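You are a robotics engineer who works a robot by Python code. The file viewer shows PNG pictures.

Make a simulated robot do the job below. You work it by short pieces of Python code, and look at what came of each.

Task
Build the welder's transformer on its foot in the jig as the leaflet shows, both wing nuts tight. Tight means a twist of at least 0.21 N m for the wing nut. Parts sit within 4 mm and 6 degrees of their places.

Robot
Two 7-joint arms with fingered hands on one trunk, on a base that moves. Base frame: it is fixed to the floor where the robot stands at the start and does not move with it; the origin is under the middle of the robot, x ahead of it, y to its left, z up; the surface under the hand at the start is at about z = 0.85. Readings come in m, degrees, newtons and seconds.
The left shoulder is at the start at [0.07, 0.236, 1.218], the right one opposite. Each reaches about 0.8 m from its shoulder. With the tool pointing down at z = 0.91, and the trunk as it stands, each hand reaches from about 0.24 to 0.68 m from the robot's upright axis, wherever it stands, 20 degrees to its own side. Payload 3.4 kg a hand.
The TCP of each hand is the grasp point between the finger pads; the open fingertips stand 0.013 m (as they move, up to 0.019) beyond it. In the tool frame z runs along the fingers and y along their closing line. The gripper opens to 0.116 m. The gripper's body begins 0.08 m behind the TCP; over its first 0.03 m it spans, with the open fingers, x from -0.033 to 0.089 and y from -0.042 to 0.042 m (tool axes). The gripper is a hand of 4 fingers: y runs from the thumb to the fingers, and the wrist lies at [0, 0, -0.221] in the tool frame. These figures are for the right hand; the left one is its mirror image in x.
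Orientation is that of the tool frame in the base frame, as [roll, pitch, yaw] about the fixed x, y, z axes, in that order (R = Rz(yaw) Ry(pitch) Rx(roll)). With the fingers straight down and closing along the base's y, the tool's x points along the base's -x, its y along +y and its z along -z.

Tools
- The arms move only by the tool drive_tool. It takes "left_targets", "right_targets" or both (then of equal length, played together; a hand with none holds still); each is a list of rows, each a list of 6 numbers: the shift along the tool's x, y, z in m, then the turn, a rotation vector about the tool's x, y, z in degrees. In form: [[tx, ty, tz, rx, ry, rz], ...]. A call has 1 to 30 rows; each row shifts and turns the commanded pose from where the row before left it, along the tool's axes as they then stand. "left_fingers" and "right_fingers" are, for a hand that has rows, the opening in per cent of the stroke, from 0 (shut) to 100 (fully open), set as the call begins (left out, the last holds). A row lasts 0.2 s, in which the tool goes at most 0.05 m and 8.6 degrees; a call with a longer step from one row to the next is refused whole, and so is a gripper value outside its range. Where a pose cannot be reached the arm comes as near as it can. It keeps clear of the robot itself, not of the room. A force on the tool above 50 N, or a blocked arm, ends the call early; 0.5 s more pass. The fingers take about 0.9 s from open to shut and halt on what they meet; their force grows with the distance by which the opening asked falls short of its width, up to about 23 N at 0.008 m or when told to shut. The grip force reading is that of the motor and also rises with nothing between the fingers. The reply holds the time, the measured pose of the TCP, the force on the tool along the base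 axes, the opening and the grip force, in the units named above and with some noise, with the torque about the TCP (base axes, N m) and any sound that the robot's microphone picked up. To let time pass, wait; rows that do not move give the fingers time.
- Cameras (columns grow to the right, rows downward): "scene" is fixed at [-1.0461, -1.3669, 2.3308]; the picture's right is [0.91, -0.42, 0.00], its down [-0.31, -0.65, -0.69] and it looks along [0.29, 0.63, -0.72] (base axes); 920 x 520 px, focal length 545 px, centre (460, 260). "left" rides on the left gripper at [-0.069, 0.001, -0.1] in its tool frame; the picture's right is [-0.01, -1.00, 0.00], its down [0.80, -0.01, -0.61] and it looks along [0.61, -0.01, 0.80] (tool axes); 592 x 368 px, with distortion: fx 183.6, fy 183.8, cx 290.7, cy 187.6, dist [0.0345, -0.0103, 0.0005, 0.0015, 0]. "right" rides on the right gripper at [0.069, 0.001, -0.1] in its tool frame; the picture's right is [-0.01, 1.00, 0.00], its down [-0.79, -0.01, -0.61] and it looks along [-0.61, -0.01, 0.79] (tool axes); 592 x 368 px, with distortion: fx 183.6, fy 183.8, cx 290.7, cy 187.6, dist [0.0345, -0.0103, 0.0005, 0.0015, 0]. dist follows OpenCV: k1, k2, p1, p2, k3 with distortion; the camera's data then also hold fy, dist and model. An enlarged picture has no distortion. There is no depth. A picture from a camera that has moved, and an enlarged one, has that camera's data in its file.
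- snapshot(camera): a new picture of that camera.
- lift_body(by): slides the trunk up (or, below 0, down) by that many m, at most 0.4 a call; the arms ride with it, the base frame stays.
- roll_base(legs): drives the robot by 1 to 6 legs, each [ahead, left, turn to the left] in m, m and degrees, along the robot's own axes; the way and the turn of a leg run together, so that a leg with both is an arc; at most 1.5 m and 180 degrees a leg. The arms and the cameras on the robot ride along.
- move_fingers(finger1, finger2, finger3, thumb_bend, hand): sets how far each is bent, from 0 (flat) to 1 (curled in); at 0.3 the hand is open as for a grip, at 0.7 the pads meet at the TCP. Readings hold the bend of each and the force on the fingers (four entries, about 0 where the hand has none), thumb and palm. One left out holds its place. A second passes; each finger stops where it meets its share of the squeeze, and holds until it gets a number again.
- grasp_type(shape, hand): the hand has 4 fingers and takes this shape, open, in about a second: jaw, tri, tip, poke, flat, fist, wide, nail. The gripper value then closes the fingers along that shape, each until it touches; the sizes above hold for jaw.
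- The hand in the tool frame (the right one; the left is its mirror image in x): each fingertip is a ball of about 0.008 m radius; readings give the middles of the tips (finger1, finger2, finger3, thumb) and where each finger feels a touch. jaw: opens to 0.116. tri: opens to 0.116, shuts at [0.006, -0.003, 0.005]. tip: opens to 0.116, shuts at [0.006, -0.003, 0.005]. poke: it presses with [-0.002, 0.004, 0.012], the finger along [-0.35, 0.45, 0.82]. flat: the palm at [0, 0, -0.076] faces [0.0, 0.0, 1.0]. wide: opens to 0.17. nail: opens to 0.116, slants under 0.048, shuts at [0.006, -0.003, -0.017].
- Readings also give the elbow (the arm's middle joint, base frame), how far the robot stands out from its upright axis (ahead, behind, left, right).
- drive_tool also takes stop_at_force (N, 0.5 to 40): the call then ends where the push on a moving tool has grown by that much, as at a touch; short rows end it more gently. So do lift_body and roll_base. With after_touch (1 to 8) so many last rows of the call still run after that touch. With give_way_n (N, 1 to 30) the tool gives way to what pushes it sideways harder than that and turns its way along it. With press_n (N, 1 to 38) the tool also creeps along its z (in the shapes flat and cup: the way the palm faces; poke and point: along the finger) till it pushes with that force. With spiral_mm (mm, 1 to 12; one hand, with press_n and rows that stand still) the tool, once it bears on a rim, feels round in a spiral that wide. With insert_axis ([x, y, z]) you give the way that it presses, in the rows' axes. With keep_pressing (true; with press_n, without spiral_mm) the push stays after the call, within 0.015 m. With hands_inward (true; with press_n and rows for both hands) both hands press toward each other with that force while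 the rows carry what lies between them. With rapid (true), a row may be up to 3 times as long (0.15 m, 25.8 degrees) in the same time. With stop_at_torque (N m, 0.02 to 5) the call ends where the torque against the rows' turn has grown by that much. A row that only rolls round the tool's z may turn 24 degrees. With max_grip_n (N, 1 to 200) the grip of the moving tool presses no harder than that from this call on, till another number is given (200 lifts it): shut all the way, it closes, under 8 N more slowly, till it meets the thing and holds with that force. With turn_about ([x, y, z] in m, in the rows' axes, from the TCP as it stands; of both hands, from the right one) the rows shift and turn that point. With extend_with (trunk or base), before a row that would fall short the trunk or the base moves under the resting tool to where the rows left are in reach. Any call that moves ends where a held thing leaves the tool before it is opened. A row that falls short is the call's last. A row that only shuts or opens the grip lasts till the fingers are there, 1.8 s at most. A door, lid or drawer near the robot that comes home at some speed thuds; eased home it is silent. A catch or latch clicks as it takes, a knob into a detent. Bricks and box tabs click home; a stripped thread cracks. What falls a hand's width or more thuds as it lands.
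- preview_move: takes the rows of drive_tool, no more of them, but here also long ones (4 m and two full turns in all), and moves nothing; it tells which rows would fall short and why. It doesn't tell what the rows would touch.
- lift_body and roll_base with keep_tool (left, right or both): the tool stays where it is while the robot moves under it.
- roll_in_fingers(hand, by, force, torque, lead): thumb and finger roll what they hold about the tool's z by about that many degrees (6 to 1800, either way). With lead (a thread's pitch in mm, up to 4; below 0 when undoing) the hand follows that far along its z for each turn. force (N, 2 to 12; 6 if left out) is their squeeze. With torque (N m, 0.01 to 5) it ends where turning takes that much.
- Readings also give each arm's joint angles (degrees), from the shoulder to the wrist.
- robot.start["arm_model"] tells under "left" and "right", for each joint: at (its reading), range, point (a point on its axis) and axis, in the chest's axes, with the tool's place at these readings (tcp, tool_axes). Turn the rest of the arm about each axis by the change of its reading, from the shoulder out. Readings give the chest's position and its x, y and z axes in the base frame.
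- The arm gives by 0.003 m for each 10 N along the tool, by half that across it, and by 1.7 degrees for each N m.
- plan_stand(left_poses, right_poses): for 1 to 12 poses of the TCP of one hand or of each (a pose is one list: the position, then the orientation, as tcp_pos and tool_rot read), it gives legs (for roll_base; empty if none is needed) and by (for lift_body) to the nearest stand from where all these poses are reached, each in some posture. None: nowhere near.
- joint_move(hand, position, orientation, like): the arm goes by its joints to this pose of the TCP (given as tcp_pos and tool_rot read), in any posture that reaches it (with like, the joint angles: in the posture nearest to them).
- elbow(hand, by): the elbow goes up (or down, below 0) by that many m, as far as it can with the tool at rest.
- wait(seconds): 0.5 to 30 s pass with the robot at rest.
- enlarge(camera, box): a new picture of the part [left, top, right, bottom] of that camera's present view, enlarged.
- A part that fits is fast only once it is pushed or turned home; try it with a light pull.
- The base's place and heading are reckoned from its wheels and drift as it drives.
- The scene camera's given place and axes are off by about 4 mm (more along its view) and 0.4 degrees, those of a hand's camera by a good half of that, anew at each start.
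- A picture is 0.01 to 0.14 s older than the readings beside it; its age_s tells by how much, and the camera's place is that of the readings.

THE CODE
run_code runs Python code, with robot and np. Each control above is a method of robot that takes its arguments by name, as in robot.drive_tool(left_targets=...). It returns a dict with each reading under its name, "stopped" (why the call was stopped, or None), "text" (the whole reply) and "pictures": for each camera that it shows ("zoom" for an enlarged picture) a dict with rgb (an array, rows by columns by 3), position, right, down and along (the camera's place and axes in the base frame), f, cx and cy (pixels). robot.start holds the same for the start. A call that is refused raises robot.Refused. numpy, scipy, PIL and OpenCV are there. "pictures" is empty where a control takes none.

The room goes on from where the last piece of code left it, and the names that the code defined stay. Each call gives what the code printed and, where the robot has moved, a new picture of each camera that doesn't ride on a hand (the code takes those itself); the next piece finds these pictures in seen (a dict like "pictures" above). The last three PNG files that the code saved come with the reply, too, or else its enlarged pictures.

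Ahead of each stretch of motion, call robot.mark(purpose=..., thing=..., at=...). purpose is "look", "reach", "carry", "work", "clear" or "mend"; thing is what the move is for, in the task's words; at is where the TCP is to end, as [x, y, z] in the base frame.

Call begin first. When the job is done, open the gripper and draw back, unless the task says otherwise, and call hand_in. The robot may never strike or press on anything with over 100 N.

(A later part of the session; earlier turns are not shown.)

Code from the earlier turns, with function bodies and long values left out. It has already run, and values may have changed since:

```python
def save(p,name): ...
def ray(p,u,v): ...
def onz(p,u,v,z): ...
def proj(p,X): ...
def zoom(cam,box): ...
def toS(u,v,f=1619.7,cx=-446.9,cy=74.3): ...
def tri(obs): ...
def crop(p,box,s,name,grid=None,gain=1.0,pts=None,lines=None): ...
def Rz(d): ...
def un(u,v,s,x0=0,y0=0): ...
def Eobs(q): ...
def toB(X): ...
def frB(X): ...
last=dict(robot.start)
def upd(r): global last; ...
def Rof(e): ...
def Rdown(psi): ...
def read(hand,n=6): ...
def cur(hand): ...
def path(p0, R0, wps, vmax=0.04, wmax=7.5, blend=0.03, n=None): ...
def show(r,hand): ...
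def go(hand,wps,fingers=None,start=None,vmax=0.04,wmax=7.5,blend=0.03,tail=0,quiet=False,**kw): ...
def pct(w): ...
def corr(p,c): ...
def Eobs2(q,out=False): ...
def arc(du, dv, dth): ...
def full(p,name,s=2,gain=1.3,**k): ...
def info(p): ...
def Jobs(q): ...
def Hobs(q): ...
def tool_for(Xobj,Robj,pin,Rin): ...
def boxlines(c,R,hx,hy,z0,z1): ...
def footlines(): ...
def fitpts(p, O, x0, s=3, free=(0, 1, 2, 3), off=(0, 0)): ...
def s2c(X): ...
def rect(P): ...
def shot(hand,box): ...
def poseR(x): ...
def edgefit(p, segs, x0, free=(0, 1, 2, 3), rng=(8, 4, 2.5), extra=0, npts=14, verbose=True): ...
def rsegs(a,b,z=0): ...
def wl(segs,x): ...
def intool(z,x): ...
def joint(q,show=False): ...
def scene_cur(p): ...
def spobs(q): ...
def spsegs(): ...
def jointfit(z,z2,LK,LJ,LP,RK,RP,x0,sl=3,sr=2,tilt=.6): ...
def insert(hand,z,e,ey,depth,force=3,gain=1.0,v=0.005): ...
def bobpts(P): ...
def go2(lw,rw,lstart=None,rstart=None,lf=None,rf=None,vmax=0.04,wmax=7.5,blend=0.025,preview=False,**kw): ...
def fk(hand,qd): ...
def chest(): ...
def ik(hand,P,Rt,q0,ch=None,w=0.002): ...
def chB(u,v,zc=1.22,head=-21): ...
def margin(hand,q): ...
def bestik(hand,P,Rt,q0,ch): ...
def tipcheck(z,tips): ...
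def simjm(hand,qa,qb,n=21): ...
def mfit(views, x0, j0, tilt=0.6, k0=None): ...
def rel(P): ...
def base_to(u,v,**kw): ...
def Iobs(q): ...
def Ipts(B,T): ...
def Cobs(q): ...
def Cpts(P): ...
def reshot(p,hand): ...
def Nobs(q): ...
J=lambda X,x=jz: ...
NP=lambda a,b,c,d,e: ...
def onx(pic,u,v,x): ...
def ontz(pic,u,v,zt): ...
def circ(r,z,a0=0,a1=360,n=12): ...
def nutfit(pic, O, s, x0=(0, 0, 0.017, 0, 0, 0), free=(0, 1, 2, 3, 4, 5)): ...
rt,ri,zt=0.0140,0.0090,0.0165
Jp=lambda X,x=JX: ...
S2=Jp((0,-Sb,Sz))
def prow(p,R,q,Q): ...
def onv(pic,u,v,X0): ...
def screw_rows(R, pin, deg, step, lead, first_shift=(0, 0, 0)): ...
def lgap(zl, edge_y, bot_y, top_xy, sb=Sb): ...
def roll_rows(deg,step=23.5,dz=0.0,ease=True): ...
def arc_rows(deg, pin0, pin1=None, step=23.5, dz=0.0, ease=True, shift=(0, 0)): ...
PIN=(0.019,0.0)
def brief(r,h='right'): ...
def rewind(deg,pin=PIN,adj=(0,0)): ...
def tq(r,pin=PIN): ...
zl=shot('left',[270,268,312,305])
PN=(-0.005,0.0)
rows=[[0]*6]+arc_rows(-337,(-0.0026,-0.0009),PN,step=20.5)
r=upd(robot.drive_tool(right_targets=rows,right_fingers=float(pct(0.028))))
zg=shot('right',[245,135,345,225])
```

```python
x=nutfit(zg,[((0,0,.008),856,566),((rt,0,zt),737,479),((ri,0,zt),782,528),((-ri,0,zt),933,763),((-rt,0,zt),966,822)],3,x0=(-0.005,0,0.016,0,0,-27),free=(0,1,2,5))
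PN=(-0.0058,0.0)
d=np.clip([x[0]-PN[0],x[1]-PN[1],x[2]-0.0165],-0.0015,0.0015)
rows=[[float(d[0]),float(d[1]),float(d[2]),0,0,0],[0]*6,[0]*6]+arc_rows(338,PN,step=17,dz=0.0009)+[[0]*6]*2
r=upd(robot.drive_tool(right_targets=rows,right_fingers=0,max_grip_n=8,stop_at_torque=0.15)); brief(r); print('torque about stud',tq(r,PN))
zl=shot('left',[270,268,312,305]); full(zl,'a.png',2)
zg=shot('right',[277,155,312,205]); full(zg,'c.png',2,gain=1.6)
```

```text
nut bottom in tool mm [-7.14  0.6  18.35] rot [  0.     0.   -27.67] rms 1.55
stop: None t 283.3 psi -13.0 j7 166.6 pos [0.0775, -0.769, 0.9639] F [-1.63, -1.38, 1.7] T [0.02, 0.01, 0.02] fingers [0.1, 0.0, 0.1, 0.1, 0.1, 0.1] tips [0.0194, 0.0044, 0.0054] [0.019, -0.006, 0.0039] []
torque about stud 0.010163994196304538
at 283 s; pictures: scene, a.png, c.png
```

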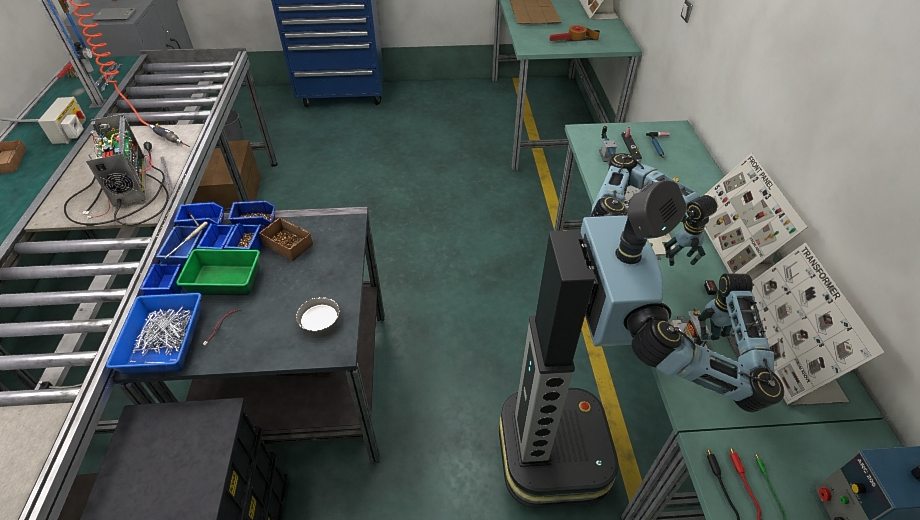

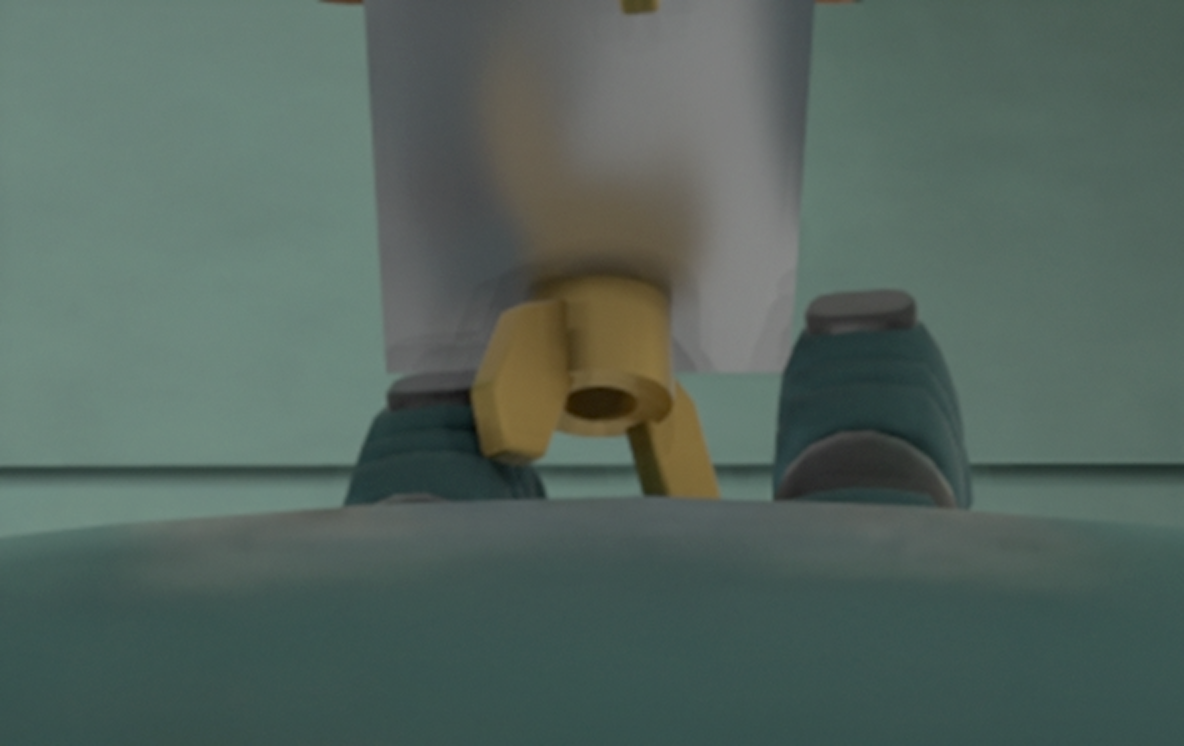

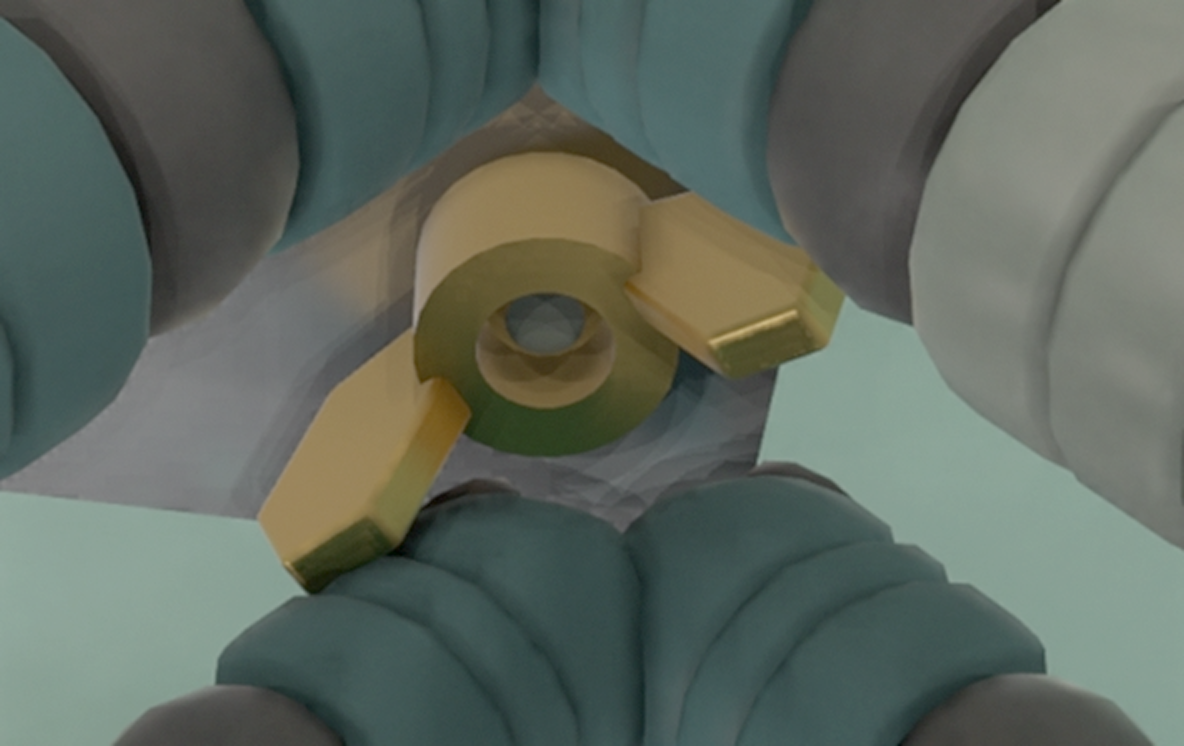

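```python
x=nutfit(zg,[((0,0,.008),546,349),((rt,0,zt),815,330),((ri,0,zt),722,361),((-ri,0,zt),381,533),((-rt,0,zt),299,578)],2,x0=(-0.005,0,0.016,0,0,58),free=(0,1,2,5))
PN=(-0.0045,0.0)
back=360-x[5]-3
rows=[[0]*6,[0]*6]+arc_rows(-back,(-0.0045,0.0003),PN,step=21)
r=upd(robot.drive_tool(right_targets=rows,right_fingers=float(pct(0.028)))); brief(r)
zg=shot('right',[245,135,345,225]); full(zg,'a.png',3,gain=1.4)
zl=shot('left',[270,268,312,305]); full(zl,'b.png',2)
```

```text
nut bottom in tool mm [-4.33 -0.12 17.14] rot [ 0.    0.   59.05] rms 2.14
stop: None t 288.1 psi -75.0 j7 -129.3 pos [0.0732, -0.7738, 0.9625] F [-0.6, 0.4, -0.2] T [-0.02, -0.04, -0.03] fingers [0.1, 0.0, 0.1, 0.0, 0.0, 0.0] tips [0.0192, 0.022, 0.0038] [0.0186, -0.0224, 0.0048] []
at 288 s; pictures: scene, a.png, b.png
```

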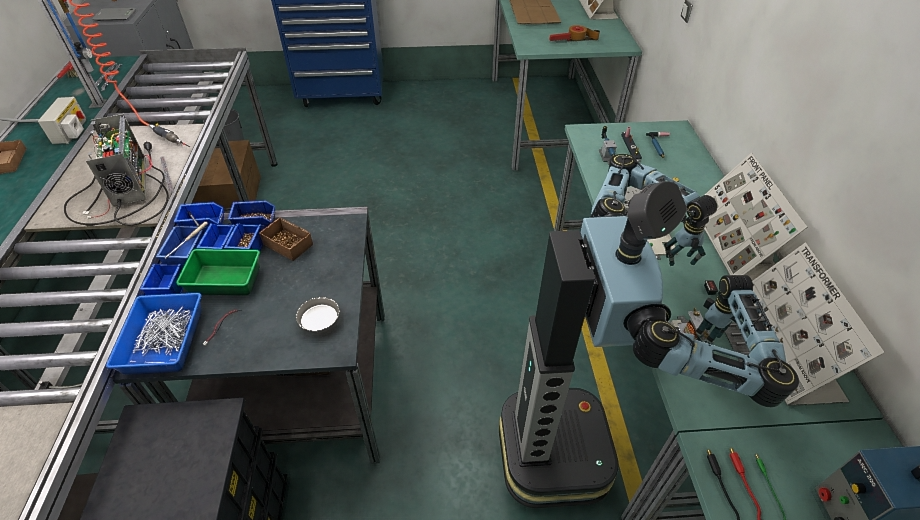

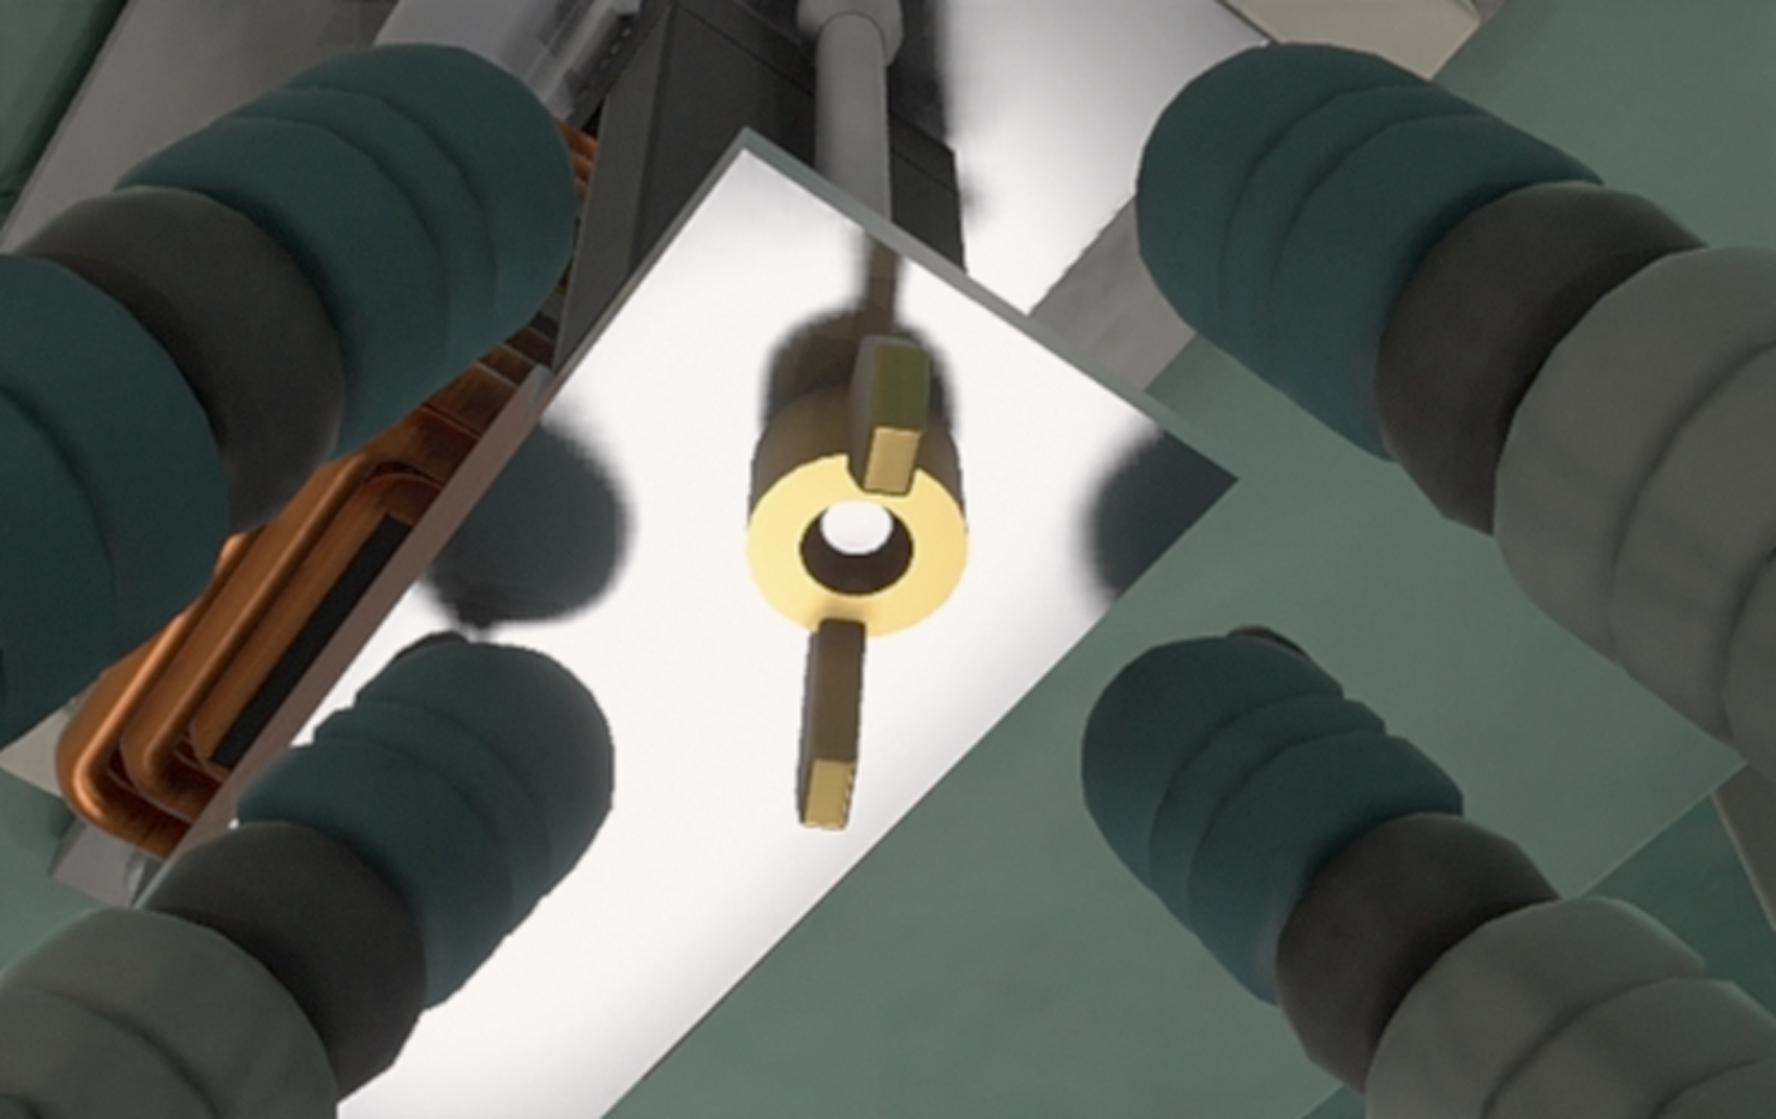

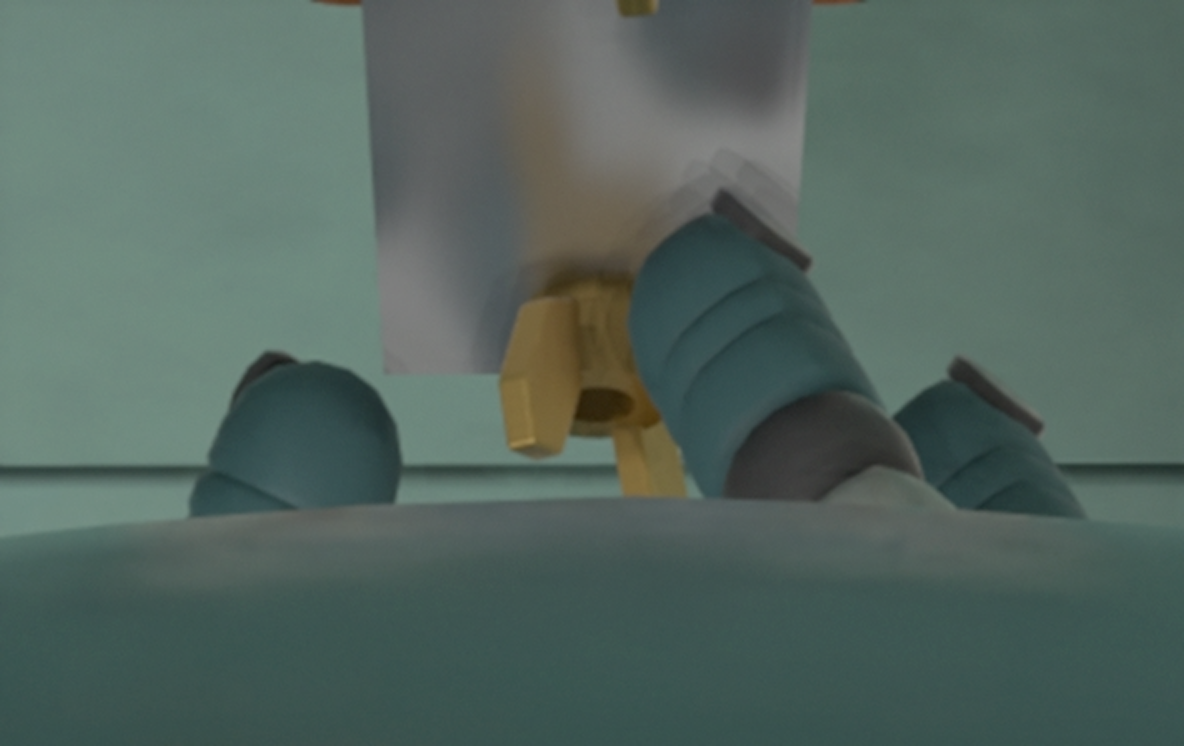

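```python
x=nutfit(zg,[((0,0,.008),857,547),((rt,0,zt),897,429),((ri,0,zt),886,492),((-ri,0,zt),834,760),((-rt,0,zt),824,827)],3,x0=(-0.005,0,0.016,0,0,8),free=(0,1,2,5))
PN=(-0.0043,0.0)
rows=arc_rows(8,(np.clip(x[0],-0.0055,-0.003),x[1]),PN,step=8.2,ease=False)+[[0]*6,[0]*6]+arc_rows(290,PN,step=15,dz=0.0006)+[[0]*6]*2
r=upd(robot.drive_tool(right_targets=rows,right_fingers=0,stop_at_torque=0.10)); brief(r); print('torque about stud',tq(r,PN))
zl=shot('left',[270,268,312,305]); full(zl,'a.png',2)
zg=shot('right',[277,155,312,205]); full(zg,'c.png',2,gain=1.6)
```

```text
nut bottom in tool mm [-4.63  0.57 16.74] rot [0.   0.   8.51] rms 1.37
stop: None t 293.3 psi -13.2 j7 167.0 pos [0.0776, -0.7695, 0.9627] F [0.95, -1.76, 0.12] T [0.02, 0.01, 0.03] fingers [0.0, 7.6, 6.5, 0.0, 0.0, 0.0] tips [0.0181, 0.0063, 0.004] [0.0196, -0.0037, 0.0043] []
torque about stud 0.023533034594728764
at 293 s; pictures: scene, a.png, c.png
```

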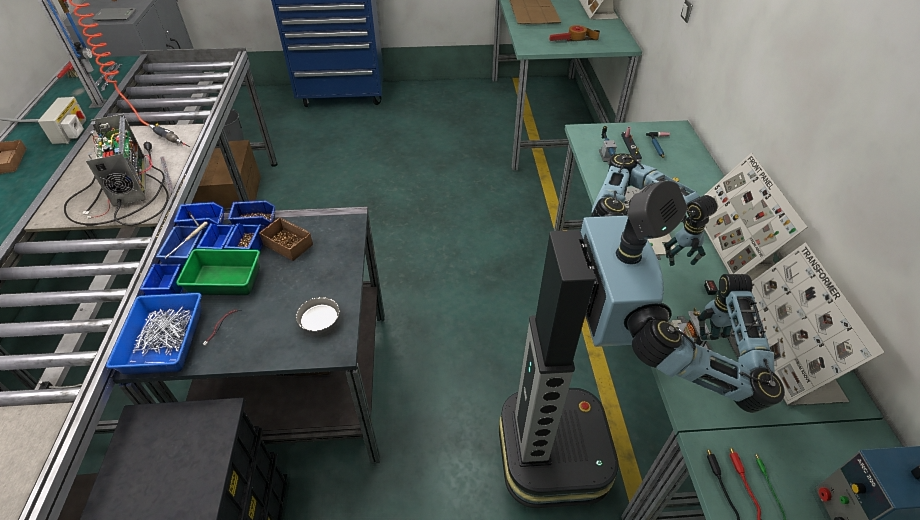

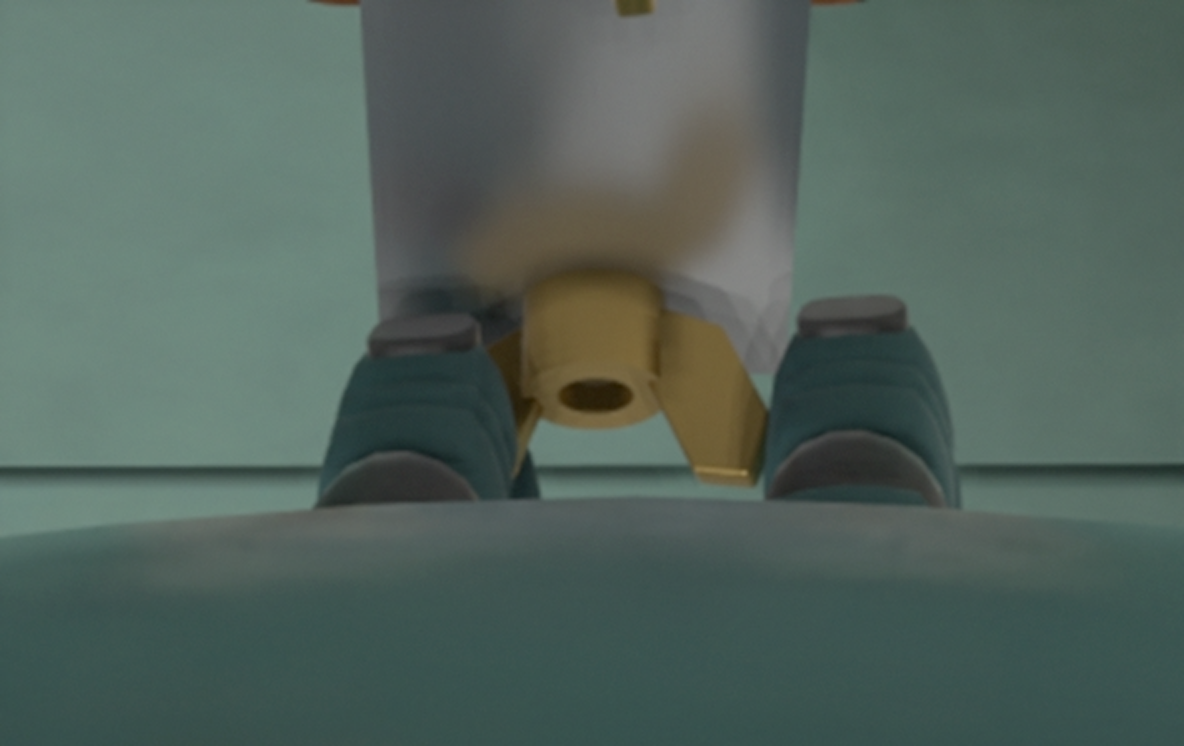

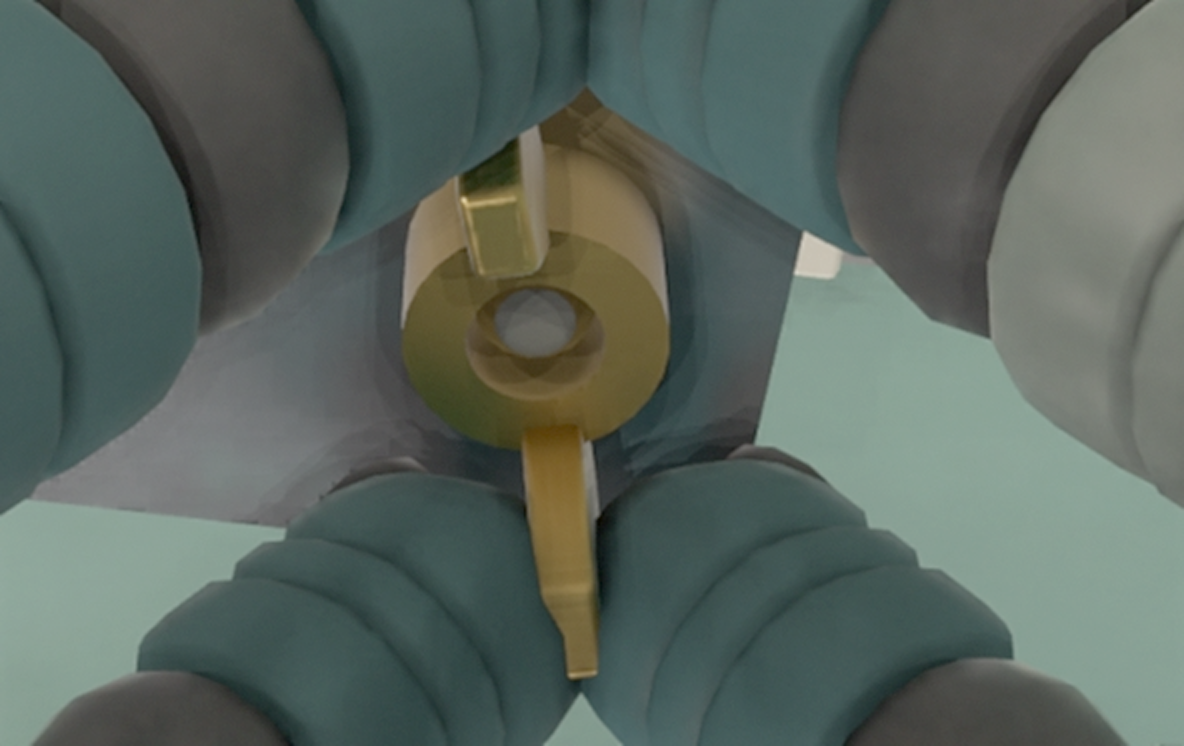

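```python
rows=[[0]*6]+arc_rows(-309,(-0.0028,0),(0,0),step=23,ease=False)+arc_rows(-16,(0,0),(0.019,0),step=8.2,ease=False,dz=0.0012)
r=upd(robot.drive_tool(right_targets=rows,right_fingers=float(pct(0.036)),max_grip_n=22)); brief(r)
zg=shot('right',[225,105,365,225]); full(zg,'a.png',3,gain=1.5)
```

```text
stop: None t 297.9 psi -48.2 j7 -151.5 pos [0.0616, -0.7533, 0.9621] F [0.1, -0.4, -0.5] T [0.04, 0.02, -0.01] fingers [0.0, 0.0, 0.0, 0.0, 0.0, 0.0] tips [0.0194, 0.0262, 0.0048] [0.0184, -0.025, 0.0036] []
at 298 s; pictures: scene, a.png
```

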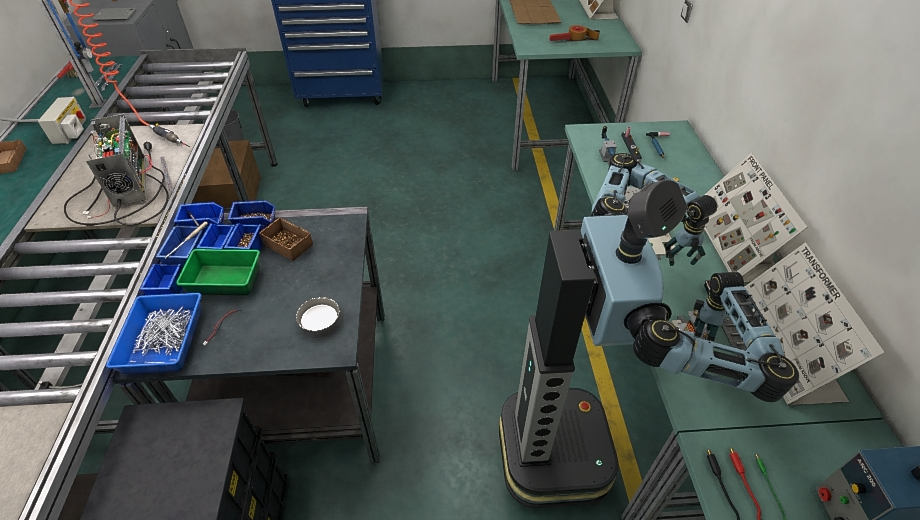

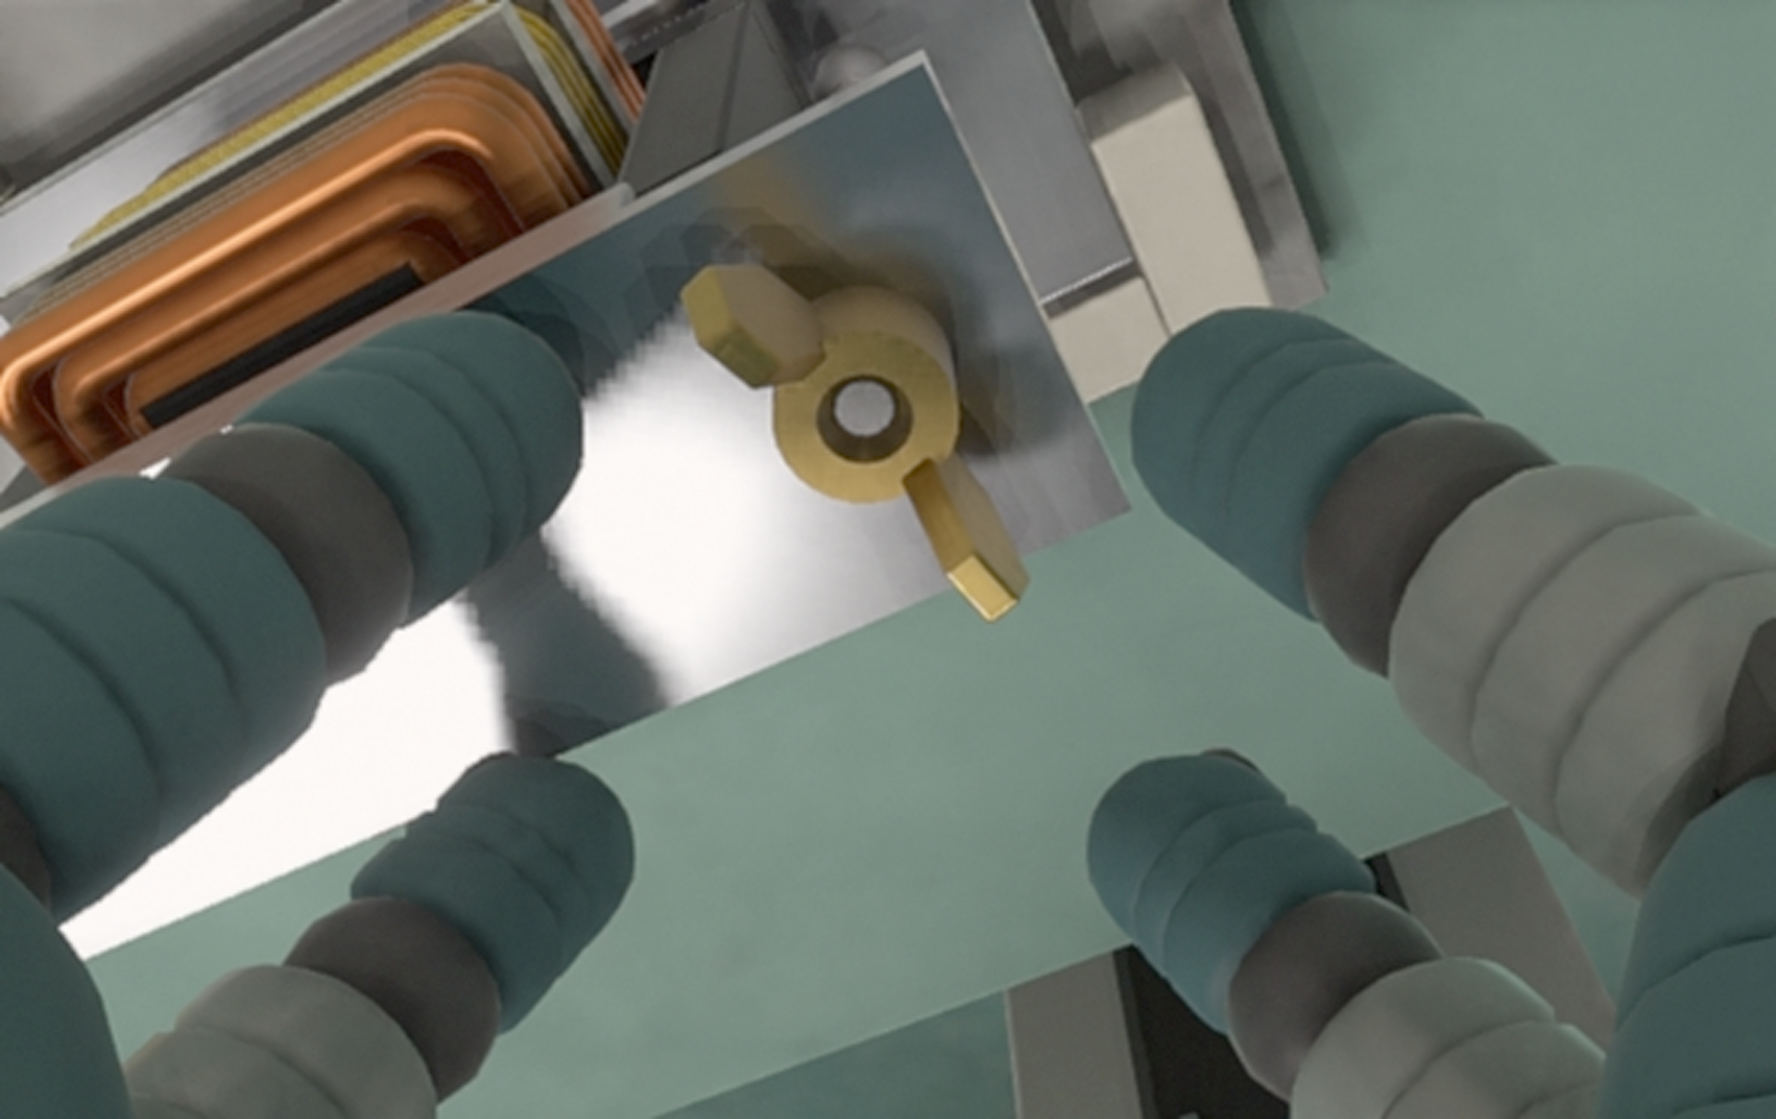

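```python
x=nutfit(zg,[((0,0,.008),865,417),((rt,0,zt),713,332),((ri,0,zt),768,376),((-ri,0,zt),962,566),((-rt,0,zt),1003,612)],3,x0=(0.019,0,0.016,0,0,-43),free=(0,1,2,5))
d=np.clip([x[0]-0.0194,x[1],x[2]-0.0150],-0.0012,0.0012)
r=upd(robot.drive_tool(right_targets=[[float(d[0]),float(d[1]),float(max(d[2],0)),0,0,0]],right_fingers=float(pct(0.014))))
r=upd(robot.move_fingers(finger1=0.675,thumb_bend=0.675,hand='right')); brief(r)
r=upd(robot.drive_tool(right_targets=arc_rows(187,PIN,step=8.5,ease=False,dz=0.0004)+[[0]*6]*2,stop_at_torque=0.10)); brief(r); print('torque about stud',tq(r))
zg=shot('right',[225,105,365,225]); full(zg,'a.png',3,gain=1.5)
zl=shot('left',[265,238,317,295]); full(zl,'c.png',3)
```

```text
nut bottom in tool mm [18.65  0.58 15.86] rot [  0.     0.   -42.71] rms 1.06
stop: None t 300.1 psi -48.3 j7 -151.3 pos [0.06, -0.7542, 0.961] F [0.3, 0.08, 0.4] T [0.01, -0.01, 0.01] fingers [0.6, 0.0, 0.0, 0.0, 0.6, 0.0] tips [0.0188, 0.0127, 0.0039] [0.0185, -0.0133, 0.0031] []
stop: None t 307.0 psi 124.9 j7 27.2 pos [0.0825, -0.7835, 0.9617] F [-3.73, 0.88, 2.74] T [0.03, 0.08, 0.06] fingers [3.0, 0.1, 0.1, 0.1, 5.7, 0.0] tips [0.0188, 0.0156, 0.0046] [0.0179, -0.0066, 0.0031] []
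torque about stud 0.011559531634473978
at 307 s; pictures: scene, a.png, c.png
```

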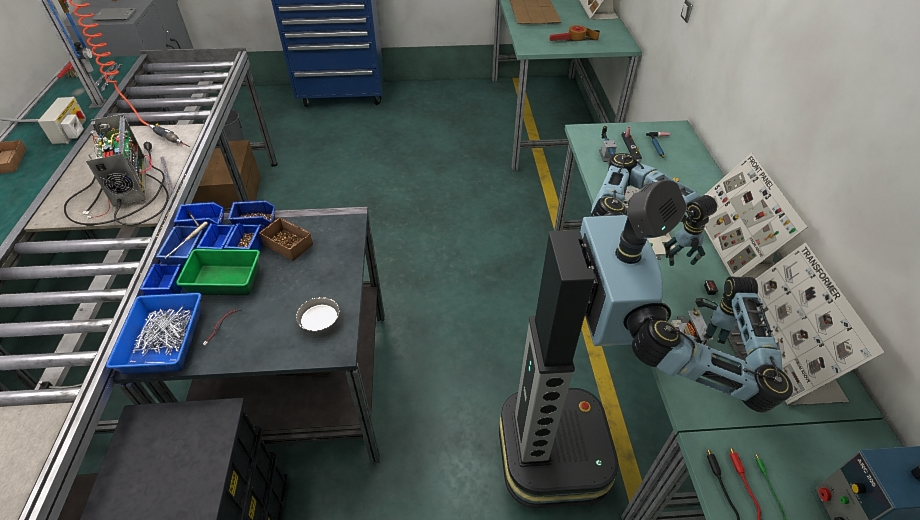

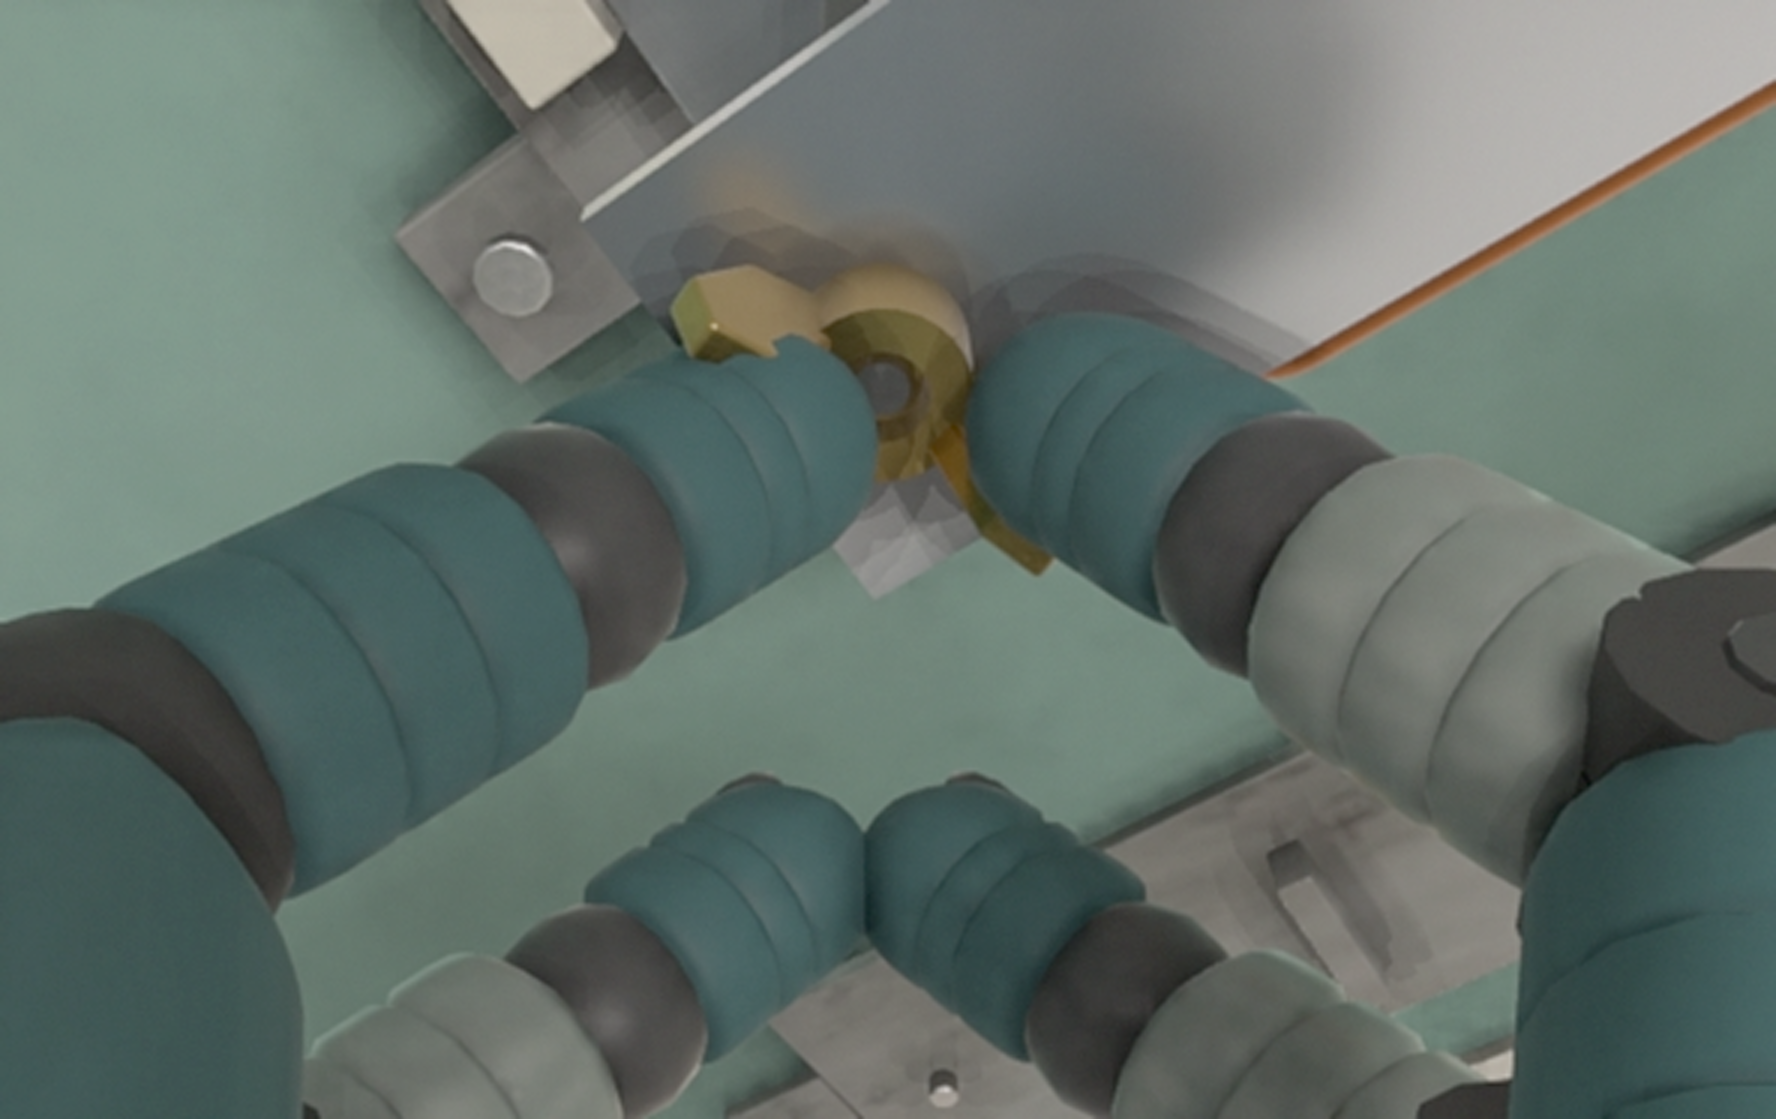

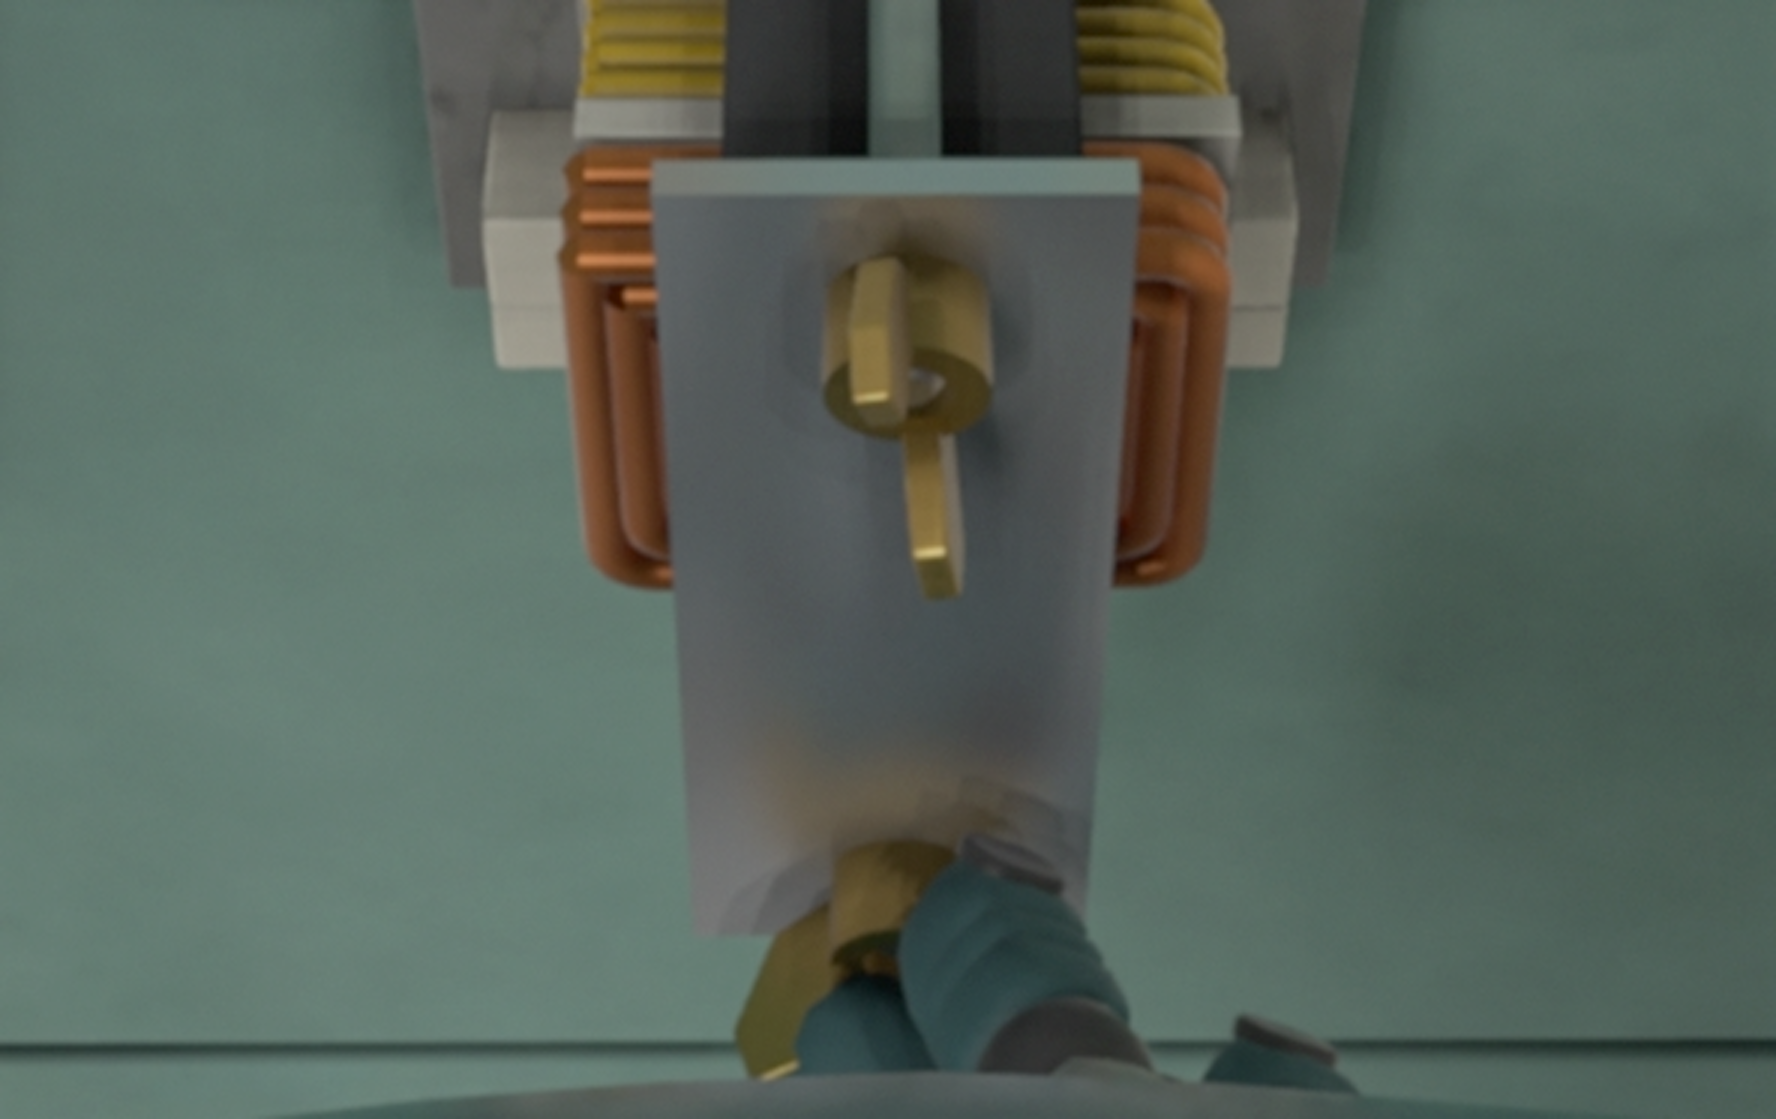

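```python
print({k:last[k] for k in ('right_bend','right_grip_width','right_grip_force','right_touch','right_shape')})
r=upd(robot.move_fingers(finger1=0.665,thumb_bend=0.665,finger2=0.65,finger3=0.65,hand='right')); brief(r); print(r['right_bend'],r['right_grip_width'],r['right_grip_force'],r.get('right_touch'))
zg=shot('right',[225,105,365,225]); full(zg,'a.png',3,gain=1.5)
zl=shot('left',[265,238,317,295]); full(zl,'c.png',3)
```

```text
{'right_bend': [0.65, 0.71, 0.72, 0.74], 'right_grip_width': 0.0068, 'right_grip_force': 4.1, 'right_touch': [[0.0137, 0.011, 0.0041], None, None, [0.0181, -0.0052, 0.0088]], 'right_shape': 'fingers'}
stop: None t 308.4 psi 124.9 j7 27.3 pos [0.0828, -0.7835, 0.9612] F [-0.2, 1.26, 1.17] T [0.01, 0.0, 0.02] fingers [0.4, 0.0, 0.0, 0.1, 0.0, 0.1] tips [0.0188, 0.0158, 0.0047] [0.0175, -0.0182, 0.0045] []
[0.65, 0.65, 0.65, 0.63] 0.0195 0.3 [[0.0127, 0.0122, 0.0041], None, None, None]
at 308 s; pictures: scene, a.png, c.png
```

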